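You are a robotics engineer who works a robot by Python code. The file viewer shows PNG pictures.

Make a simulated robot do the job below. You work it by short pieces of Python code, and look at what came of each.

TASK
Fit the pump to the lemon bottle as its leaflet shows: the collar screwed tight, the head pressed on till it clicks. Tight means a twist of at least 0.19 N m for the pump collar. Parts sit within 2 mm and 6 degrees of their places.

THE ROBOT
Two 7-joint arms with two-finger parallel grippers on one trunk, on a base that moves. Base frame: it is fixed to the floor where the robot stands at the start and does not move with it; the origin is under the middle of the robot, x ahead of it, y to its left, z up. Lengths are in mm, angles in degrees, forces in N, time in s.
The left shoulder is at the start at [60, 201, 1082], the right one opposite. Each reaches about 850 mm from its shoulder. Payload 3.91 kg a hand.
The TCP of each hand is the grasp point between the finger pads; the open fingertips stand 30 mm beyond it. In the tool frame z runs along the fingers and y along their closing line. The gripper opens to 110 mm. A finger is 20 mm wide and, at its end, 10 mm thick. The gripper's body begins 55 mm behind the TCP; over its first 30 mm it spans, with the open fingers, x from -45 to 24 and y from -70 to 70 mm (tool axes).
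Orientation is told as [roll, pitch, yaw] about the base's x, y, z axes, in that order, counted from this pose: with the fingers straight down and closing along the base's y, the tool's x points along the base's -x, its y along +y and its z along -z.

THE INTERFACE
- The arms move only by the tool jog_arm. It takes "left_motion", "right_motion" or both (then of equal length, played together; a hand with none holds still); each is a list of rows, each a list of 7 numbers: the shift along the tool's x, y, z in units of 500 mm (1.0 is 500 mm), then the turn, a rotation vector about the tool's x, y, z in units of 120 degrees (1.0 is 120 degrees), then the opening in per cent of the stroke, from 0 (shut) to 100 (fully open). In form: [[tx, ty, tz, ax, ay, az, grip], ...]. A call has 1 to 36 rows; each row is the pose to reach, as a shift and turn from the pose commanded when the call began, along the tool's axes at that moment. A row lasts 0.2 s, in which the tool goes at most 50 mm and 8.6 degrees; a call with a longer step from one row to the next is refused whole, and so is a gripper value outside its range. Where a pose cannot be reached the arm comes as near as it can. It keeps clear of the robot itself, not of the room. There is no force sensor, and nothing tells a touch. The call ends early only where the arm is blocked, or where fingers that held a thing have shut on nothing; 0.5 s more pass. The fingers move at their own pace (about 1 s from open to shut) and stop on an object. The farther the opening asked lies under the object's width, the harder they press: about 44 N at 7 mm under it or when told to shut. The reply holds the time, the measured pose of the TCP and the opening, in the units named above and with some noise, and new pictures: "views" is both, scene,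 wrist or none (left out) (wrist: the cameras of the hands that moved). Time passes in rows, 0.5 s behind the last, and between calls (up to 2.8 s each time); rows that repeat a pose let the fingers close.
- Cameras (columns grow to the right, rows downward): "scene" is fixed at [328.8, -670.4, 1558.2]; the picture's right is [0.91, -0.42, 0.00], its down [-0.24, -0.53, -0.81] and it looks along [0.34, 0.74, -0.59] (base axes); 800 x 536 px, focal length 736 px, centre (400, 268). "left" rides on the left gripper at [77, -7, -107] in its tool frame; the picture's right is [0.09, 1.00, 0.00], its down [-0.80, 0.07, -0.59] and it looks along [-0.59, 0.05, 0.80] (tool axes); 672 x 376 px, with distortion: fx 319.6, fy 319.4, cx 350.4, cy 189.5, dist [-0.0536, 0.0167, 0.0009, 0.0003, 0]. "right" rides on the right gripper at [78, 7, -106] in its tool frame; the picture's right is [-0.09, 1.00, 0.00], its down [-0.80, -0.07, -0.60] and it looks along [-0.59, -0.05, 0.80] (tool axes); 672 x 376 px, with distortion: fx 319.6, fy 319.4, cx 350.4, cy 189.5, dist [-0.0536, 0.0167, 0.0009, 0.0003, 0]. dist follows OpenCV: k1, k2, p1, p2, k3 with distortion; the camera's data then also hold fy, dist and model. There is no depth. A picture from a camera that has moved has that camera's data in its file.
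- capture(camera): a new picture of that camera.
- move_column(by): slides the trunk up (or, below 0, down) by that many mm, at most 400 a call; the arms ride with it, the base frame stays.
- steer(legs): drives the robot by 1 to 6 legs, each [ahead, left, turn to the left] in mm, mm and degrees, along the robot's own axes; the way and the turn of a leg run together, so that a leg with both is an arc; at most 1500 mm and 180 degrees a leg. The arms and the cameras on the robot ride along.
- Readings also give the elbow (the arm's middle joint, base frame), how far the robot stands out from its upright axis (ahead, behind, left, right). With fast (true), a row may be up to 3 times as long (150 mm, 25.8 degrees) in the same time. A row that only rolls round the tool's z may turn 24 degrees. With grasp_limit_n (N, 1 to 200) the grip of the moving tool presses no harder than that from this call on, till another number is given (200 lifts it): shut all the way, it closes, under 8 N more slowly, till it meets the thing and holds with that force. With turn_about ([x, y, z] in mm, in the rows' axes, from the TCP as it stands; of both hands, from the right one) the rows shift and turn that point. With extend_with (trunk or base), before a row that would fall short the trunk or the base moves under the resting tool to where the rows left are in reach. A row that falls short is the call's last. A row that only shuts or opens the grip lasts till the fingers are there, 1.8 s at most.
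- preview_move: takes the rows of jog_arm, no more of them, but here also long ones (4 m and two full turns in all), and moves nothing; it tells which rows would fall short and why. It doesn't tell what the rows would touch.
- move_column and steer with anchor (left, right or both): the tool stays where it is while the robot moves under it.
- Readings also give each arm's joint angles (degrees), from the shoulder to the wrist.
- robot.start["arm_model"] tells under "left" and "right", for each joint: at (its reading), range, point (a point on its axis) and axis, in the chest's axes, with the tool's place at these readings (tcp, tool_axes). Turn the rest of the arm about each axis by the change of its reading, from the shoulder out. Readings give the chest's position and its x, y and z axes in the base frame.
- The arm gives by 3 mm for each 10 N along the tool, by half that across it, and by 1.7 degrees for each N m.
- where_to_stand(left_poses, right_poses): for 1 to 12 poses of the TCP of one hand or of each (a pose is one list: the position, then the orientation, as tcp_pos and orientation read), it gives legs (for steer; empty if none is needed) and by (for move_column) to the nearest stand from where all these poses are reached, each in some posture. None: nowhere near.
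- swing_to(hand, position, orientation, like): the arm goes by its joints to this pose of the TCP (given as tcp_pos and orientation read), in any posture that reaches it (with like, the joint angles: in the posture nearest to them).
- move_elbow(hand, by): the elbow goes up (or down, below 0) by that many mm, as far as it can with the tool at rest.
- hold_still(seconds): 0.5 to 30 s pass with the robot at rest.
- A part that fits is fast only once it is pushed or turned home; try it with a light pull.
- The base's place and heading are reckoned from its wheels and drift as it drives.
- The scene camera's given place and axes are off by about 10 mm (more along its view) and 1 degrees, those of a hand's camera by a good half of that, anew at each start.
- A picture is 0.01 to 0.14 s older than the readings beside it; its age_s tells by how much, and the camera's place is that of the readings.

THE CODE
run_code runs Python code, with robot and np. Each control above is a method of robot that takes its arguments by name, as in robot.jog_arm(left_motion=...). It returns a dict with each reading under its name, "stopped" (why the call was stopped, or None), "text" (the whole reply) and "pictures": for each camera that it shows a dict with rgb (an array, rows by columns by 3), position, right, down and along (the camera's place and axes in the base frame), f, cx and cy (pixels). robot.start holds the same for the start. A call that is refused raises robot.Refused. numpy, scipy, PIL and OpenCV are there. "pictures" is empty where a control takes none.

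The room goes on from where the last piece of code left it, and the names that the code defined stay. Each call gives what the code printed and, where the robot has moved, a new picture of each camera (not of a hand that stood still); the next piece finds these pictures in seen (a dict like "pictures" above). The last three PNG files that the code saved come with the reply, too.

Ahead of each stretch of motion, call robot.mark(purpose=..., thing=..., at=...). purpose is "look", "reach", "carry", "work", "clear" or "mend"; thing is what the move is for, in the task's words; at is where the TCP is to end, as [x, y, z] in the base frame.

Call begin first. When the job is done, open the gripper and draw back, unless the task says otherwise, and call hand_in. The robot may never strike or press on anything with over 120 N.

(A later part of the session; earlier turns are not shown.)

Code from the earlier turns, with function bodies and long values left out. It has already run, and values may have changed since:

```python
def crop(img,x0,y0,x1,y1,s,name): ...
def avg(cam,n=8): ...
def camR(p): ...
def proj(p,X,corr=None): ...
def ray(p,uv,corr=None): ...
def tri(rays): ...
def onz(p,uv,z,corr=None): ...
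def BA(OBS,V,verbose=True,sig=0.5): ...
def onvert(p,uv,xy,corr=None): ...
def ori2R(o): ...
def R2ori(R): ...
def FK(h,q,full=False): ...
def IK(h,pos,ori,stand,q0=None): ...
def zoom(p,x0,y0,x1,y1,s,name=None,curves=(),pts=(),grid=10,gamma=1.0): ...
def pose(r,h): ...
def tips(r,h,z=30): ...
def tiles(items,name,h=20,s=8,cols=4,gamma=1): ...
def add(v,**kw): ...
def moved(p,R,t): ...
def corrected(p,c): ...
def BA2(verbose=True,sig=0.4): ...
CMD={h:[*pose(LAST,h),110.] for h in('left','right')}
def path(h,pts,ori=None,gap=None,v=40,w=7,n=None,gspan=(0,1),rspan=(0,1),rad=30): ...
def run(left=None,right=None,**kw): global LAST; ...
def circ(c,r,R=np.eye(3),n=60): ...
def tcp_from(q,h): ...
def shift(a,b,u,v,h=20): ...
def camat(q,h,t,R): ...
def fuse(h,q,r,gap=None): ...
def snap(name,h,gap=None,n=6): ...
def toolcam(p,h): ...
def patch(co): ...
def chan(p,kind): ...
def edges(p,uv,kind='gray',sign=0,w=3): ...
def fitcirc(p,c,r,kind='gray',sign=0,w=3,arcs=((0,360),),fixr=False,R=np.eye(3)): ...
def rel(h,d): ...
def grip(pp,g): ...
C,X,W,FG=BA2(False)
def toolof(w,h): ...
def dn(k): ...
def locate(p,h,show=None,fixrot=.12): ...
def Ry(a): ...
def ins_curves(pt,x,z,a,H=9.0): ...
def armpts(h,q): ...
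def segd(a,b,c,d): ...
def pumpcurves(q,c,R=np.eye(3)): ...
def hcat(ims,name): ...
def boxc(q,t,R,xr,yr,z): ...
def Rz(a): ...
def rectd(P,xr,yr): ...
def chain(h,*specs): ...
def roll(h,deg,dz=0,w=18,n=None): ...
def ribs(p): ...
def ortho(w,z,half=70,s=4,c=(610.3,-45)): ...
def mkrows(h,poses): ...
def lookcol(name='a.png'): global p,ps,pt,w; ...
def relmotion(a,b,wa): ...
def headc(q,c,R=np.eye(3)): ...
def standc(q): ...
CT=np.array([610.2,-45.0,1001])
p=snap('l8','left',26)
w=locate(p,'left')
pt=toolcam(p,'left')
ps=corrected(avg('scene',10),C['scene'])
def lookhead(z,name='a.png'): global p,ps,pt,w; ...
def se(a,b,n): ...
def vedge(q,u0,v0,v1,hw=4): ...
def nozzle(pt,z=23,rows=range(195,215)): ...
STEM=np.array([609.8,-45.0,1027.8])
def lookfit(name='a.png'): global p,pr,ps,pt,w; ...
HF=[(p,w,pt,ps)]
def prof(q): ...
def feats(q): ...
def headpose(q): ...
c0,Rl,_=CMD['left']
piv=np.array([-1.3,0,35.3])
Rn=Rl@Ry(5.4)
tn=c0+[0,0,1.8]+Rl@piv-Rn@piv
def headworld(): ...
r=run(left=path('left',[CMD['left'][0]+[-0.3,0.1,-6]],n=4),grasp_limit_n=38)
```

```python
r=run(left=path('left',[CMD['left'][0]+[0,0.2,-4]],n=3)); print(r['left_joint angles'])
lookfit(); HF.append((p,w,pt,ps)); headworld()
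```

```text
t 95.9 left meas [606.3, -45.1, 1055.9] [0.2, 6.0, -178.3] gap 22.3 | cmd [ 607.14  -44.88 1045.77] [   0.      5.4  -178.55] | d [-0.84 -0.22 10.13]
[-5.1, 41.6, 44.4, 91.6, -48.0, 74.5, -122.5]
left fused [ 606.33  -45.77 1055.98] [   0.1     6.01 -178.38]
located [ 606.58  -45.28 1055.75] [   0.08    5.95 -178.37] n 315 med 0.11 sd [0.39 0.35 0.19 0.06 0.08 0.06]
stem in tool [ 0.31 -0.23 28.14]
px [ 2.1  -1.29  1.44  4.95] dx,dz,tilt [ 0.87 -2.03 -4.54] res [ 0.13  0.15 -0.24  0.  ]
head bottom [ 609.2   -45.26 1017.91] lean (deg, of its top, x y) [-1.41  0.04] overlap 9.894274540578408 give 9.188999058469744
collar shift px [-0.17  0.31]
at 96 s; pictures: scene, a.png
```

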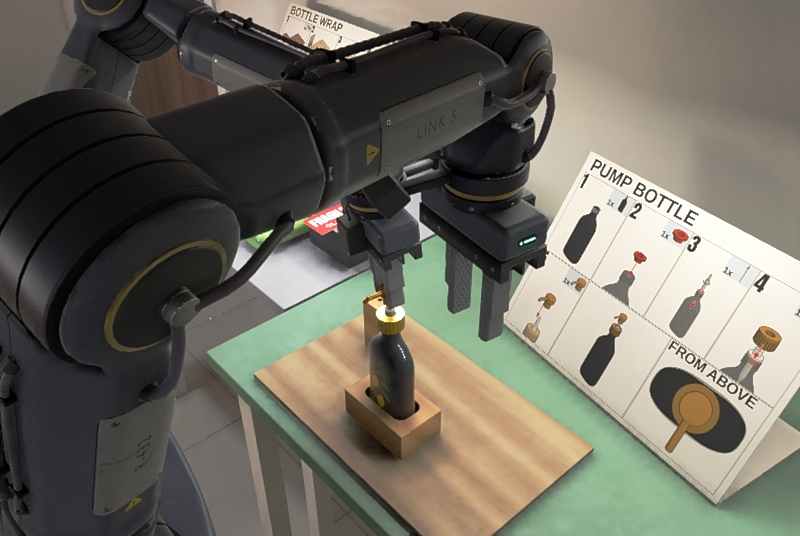

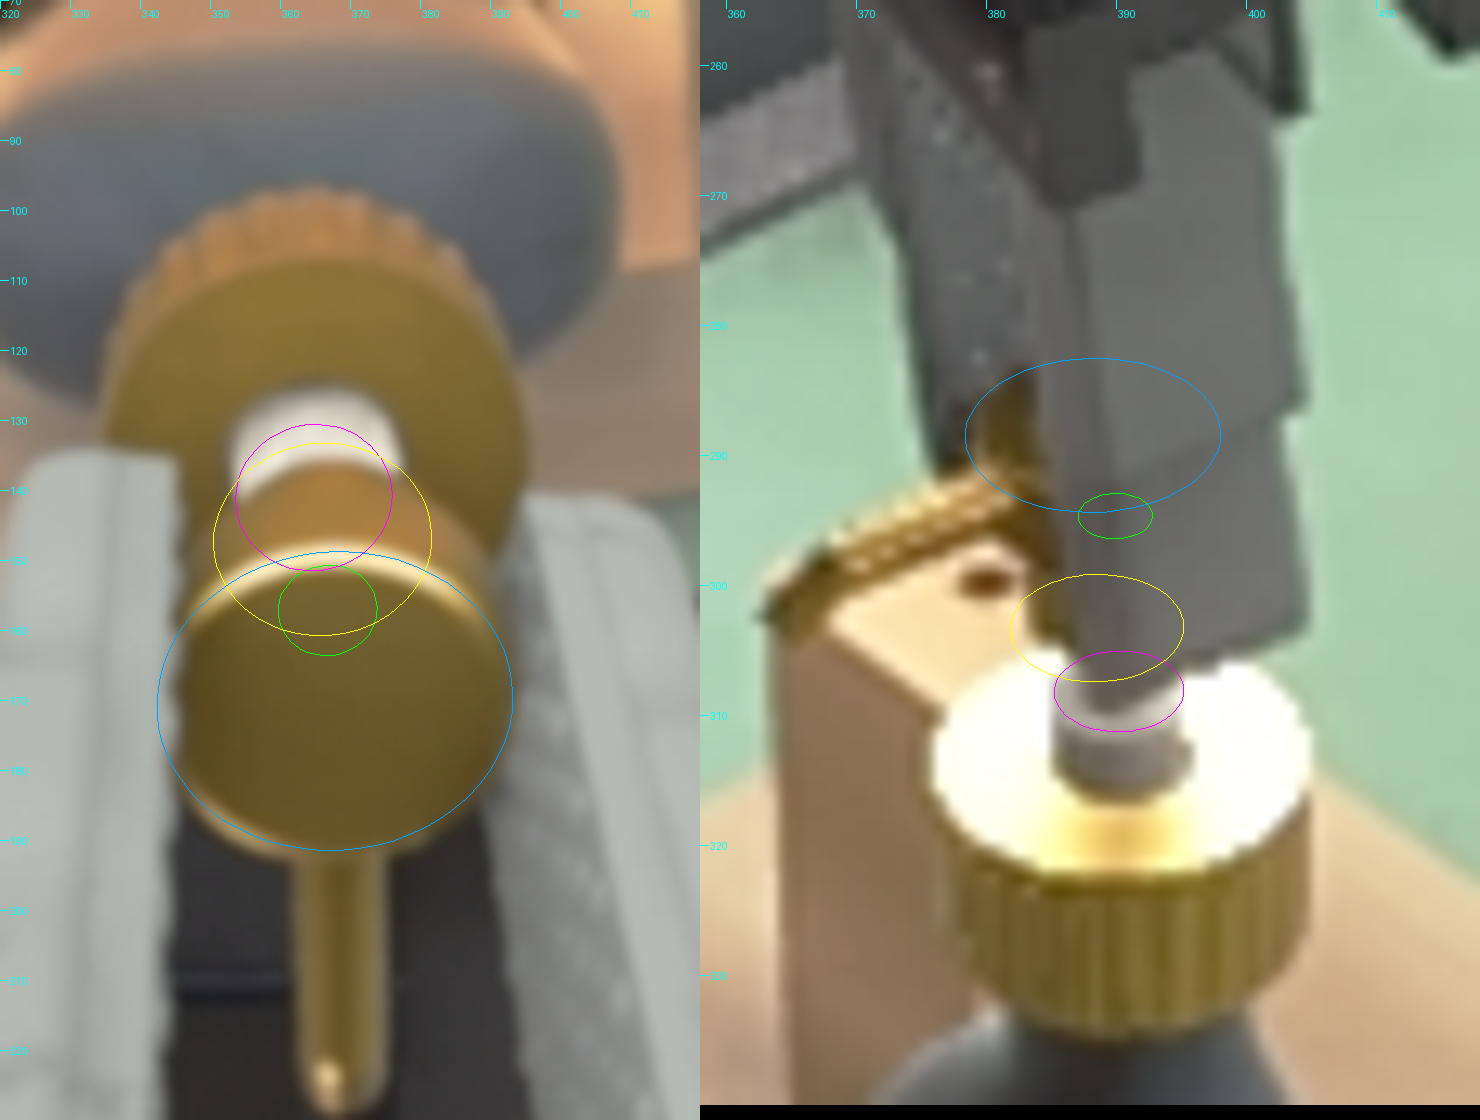

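```python
c0=CMD['left'][0].copy()
r=run(left=path('left',[[c0[0]+.2,c0[1],1059.2]],n=4)); print(r['left_joint angles'])
lookfit(); HF.append((p,w,pt,ps)); headworld()
print('collar in hand view',shift(HF[-2][0],p,365,116,14),'bottle in scene',shift(HF[-2][3],ps,380,392,12))
```

```text
t 97.2 left meas [605.1, -45.0, 1060.2] [0.0, 5.5, -178.4] gap 22.3 | cmd [ 607.34  -44.88 1059.2 ] [   0.      5.4  -178.55] | d [-2.24 -0.12  1.  ]
[-5.3, 41.4, 44.5, 91.0, -47.2, 75.5, -122.9]
left fused [ 606.14  -45.18 1060.27] [  -0.05    5.47 -178.41]
located [ 606.54  -45.14 1059.75] [   0.      5.43 -178.42] n 309 med 0.12 sd [0.38 0.35 0.19 0.06 0.08 0.06]
stem in tool [ 0.23 -0.06 32.12]
px [ 2.08 -1.27  1.46  4.94] dx,dz,tilt [ 0.89 -2.06 -4.5 ] res [ 0.13  0.15 -0.24  0.  ]
head bottom [ 608.83  -45.08 1021.92] lean (deg, of its top, x y) [-0.92 -0.02] overlap 5.88181770171775 give -0.24619386211570604
collar shift px [-0.41 -2.07]
collar in hand view [-0.06 -0.31] bottle in scene [ 0.39 -0.17]
at 97 s; pictures: scene, left, a.png
```

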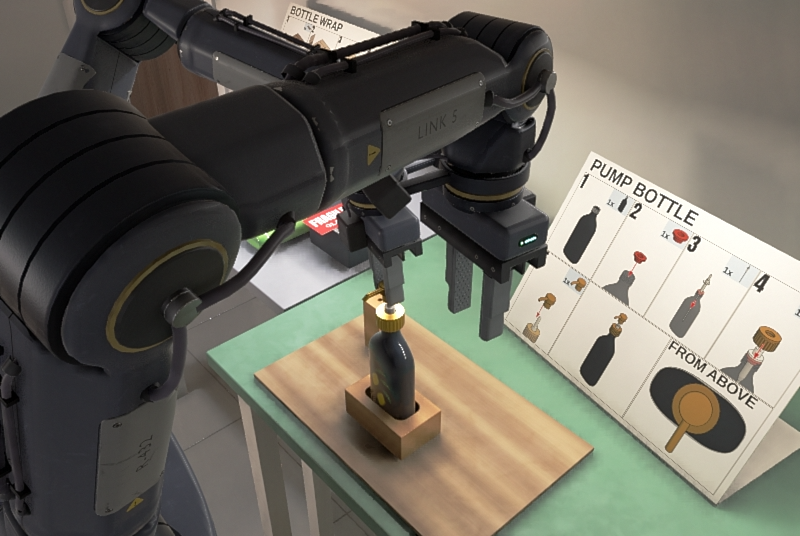

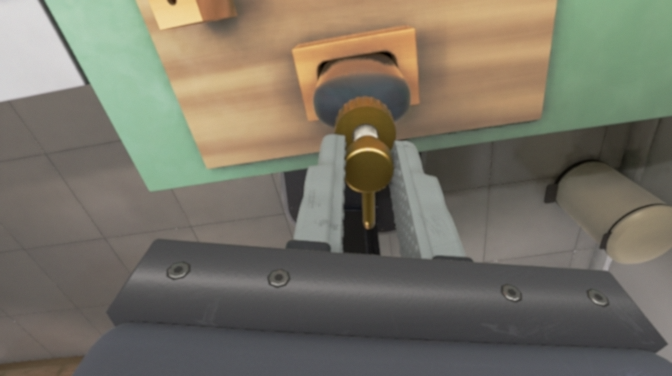

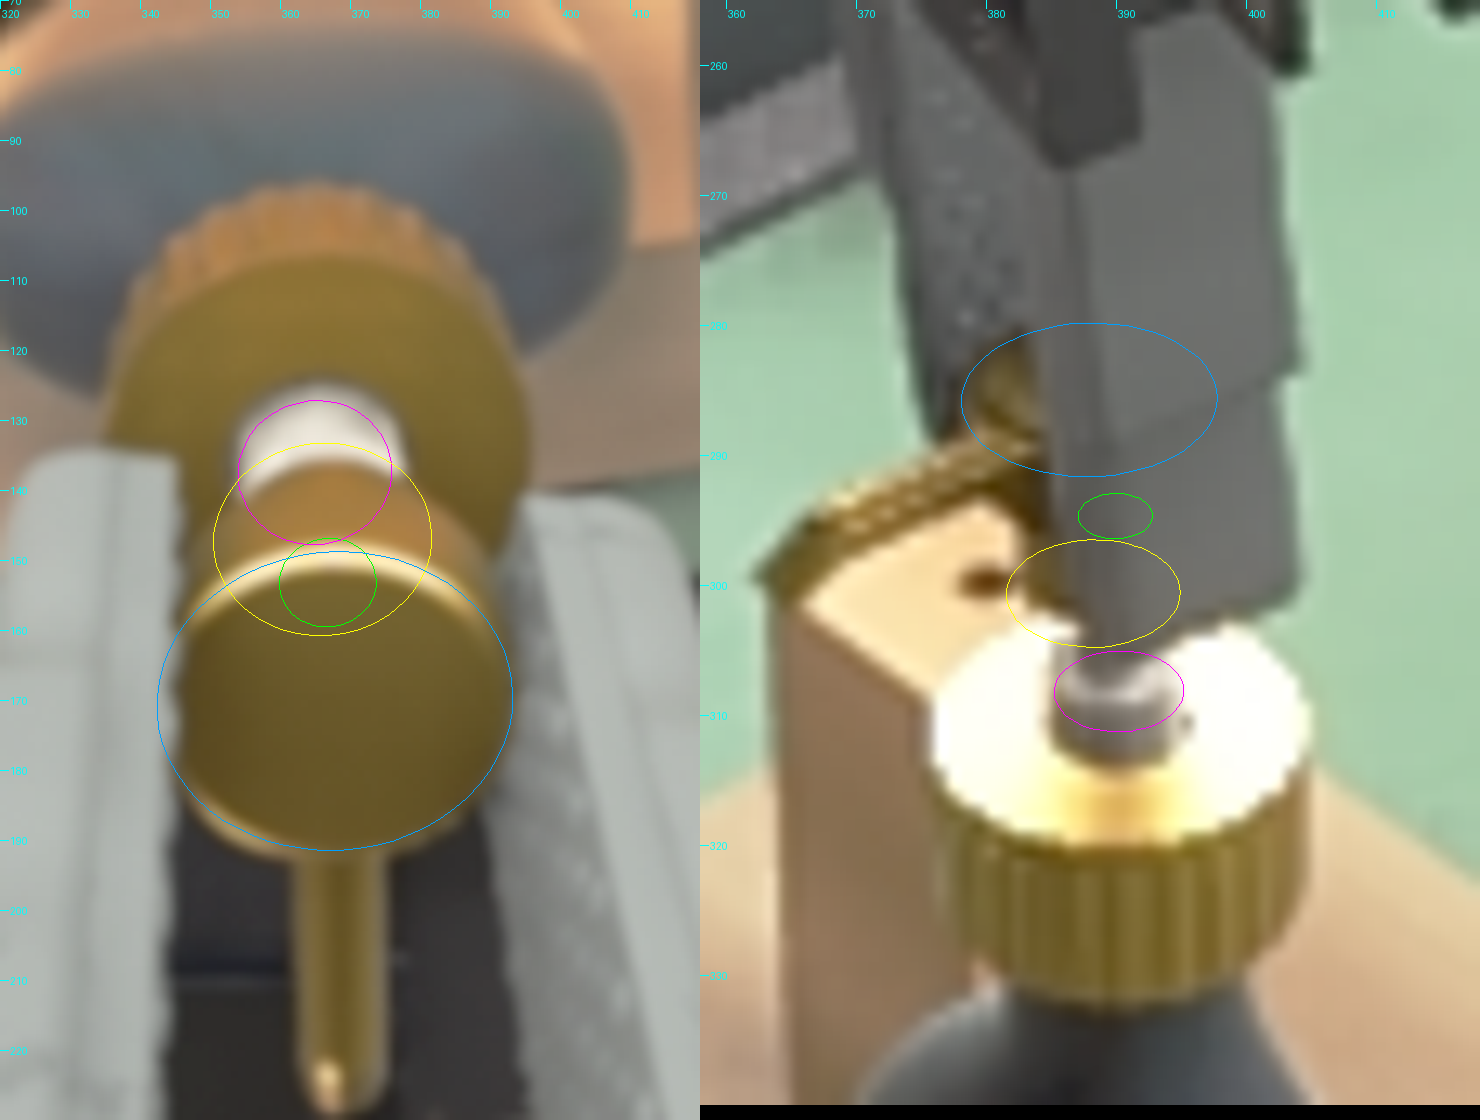

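```python
c0=CMD['left'][0].copy()
r=run(left=path('left',[[c0[0]+.4,c0[1],1054.6]],n=3))
c0,Rl,_=CMD['left']
robot.mark(purpose='clear',thing='pump head',at=[590,60,1170])
pp=chain('left',[(c0,Rl,44)],dict(pts=[[c0[0],c0[1],1125],[590,60,1170]],gap=70,gspan=(.3,1),rad=35,v=34))
pv=robot.preview_move(left_motion=mkrows('left',pp))['text']; print(len(pp),pv); assert 'every row' in pv
r=run(left=pp)
p=snap(None,'left',n=10); w=locate(p,'left')
ps=corrected(avg('scene',12),C['scene']); pr0=snap(None,'right',n=10); pr=locate(pr0,'right')
l=vedge(ps,369,360,372); r_=vedge(ps,415,367,388); byaw=16.5-(46.6-(r_-l))/.485; print('bottle width',r_-l,'yaw',byaw)
HTOP=np.array([609.7,-45.0,1040.5]); dn_=-Rz(byaw)[:,0]
def fin(q): return [proj(q,circ(HTOP,11.6)),proj(q,np.array([HTOP-[0,0,5]+12*dn_,HTOP-[0,0,5]+42*dn_])),proj(q,circ(CT-[0,0,.4],17.1)),proj(q,se(37,18,2.75)@Rz(byaw).T+[610,-45,925])]
zoom(ps,345,265,435,385,9,'a.png',curves=fin(ps))
u,v=proj(w,HTOP-[0,0,40])[0].astype(int); A=zoom(w,max(0,u-70),max(0,v-60),u+60,v+70,7,curves=fin(w),gamma=.8)
B=zoom(pr,490,35,640,140,6,curves=fin(pr),gamma=.8); hcat([A,B],'b.png')
```

```text
t 98.1 left meas [606.2, -44.6, 1055.1] [0.0, 5.5, -178.4] gap 22.3 | cmd [ 607.74  -44.88 1054.6 ] [   0.      5.4  -178.55] | d [-1.54  0.28  0.5 ]
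9 every row is in reach
t 100.7 left meas [589.5, 60.2, 1170.5] [0.3, 5.7, -178.4] gap 68.2 | cmd [ 590.   60. 1170.] [   0.      5.4  -178.55] | d [-0.5  0.2  0.5]
left fused [ 589.97   59.8  1170.97] [   0.29    5.63 -178.43]
located [ 590.21   59.95 1170.51] [   0.32    5.56 -178.47] n 242 med 0.19 sd [0.57 0.54 0.43 0.08 0.09 0.08]
right fused [ 602.93 -246.74 1170.4 ] [ 0.03 -0.08  7.89]
located [ 603.13 -245.88 1169.68] [-0.01  0.05  7.87] n 263 med 0.2 sd [0.58 0.49 0.57 0.07 0.08 0.07]
bottle width 44.58903820237424 yaw 12.353687015204617
at 101 s; pictures: scene, left, a.png, b.png
```

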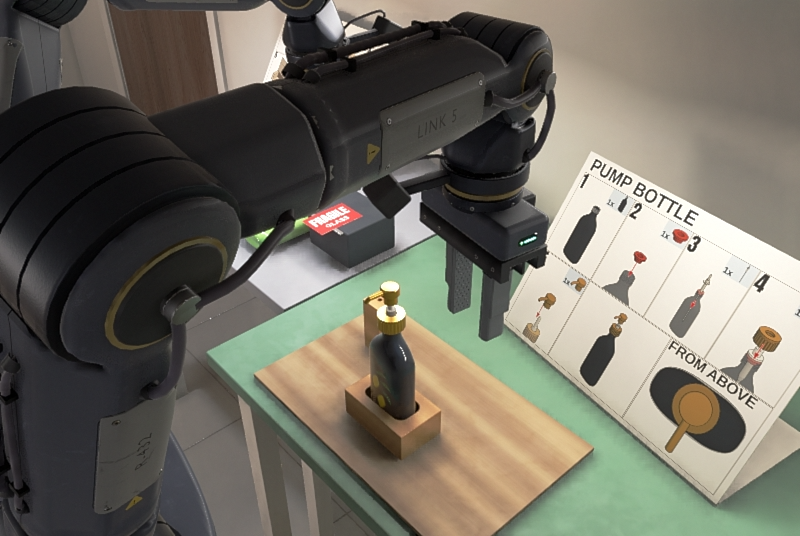

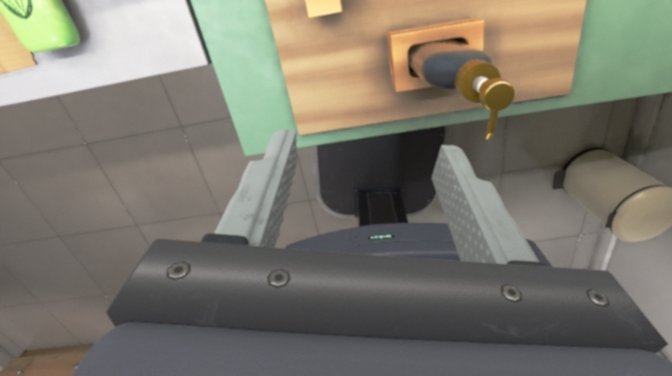

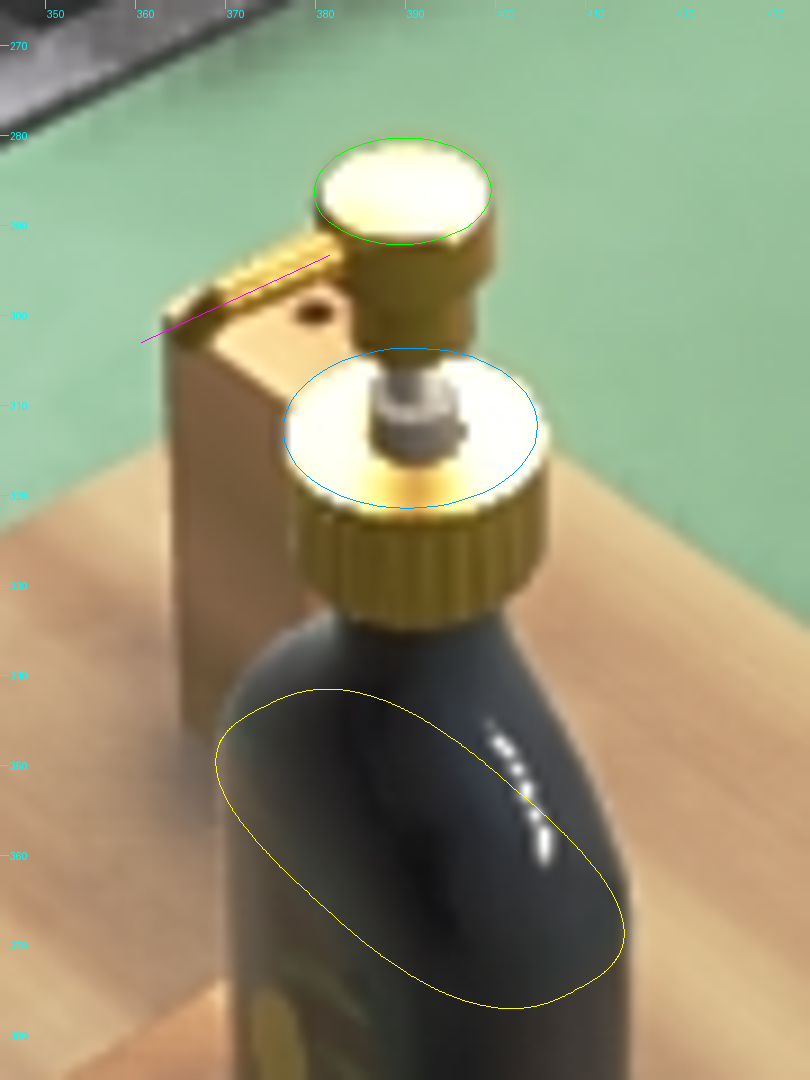

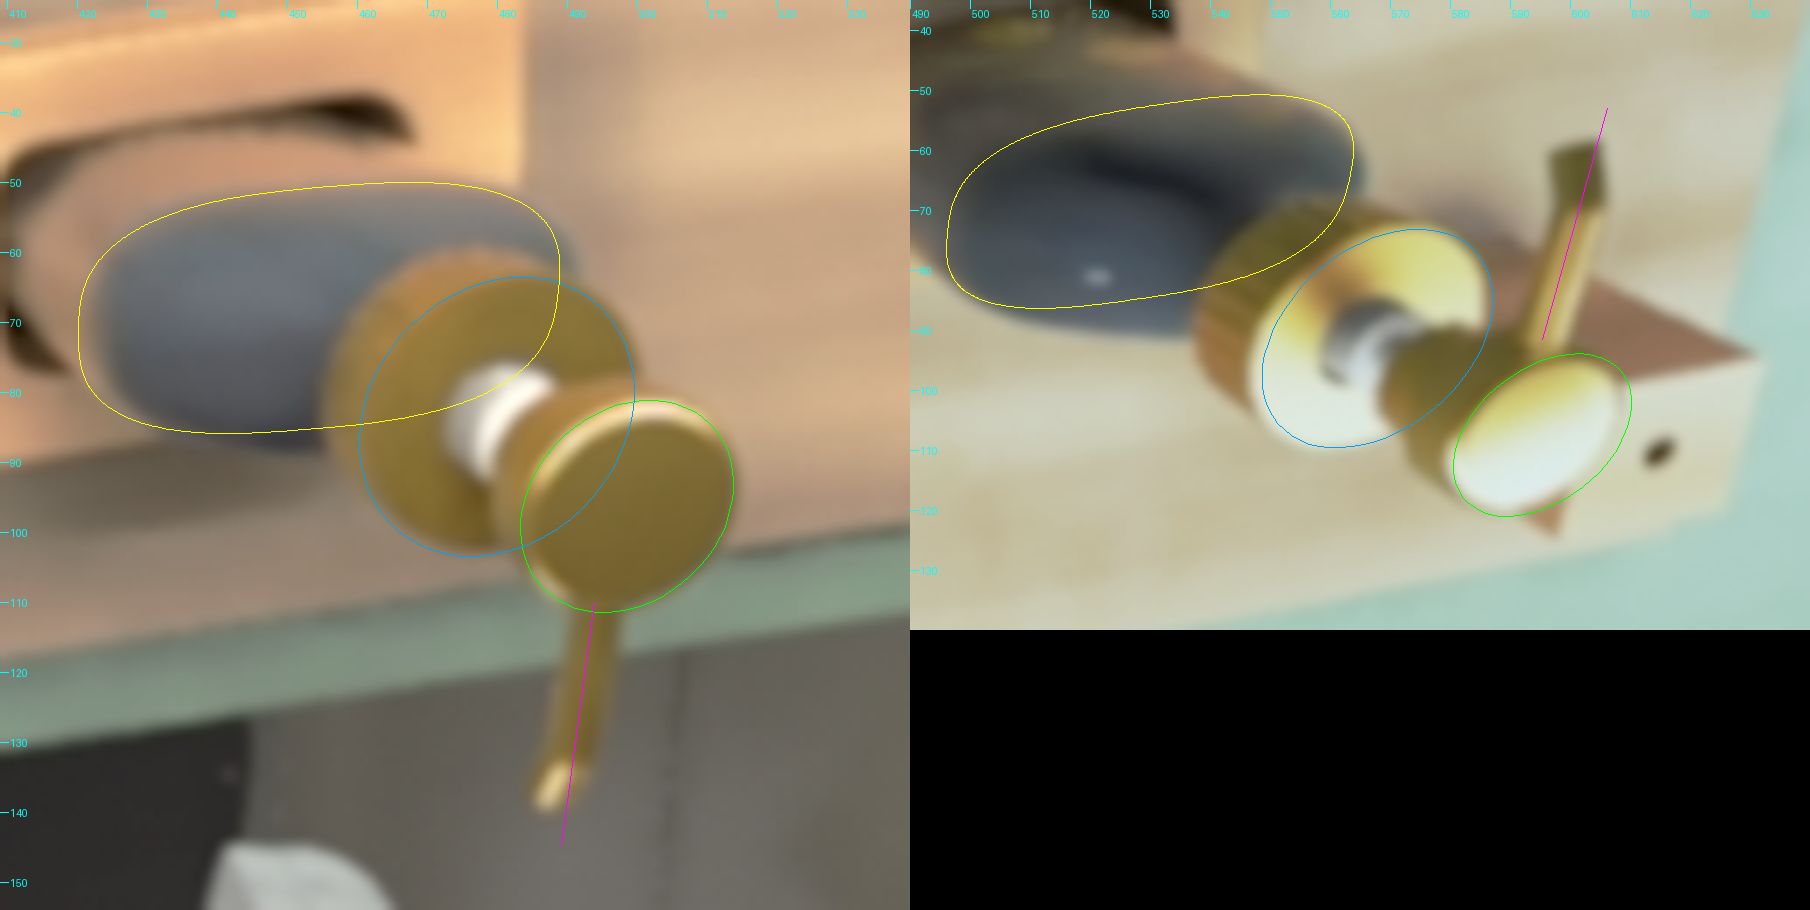

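Request:
hand_in()

```text
Handed in.
```

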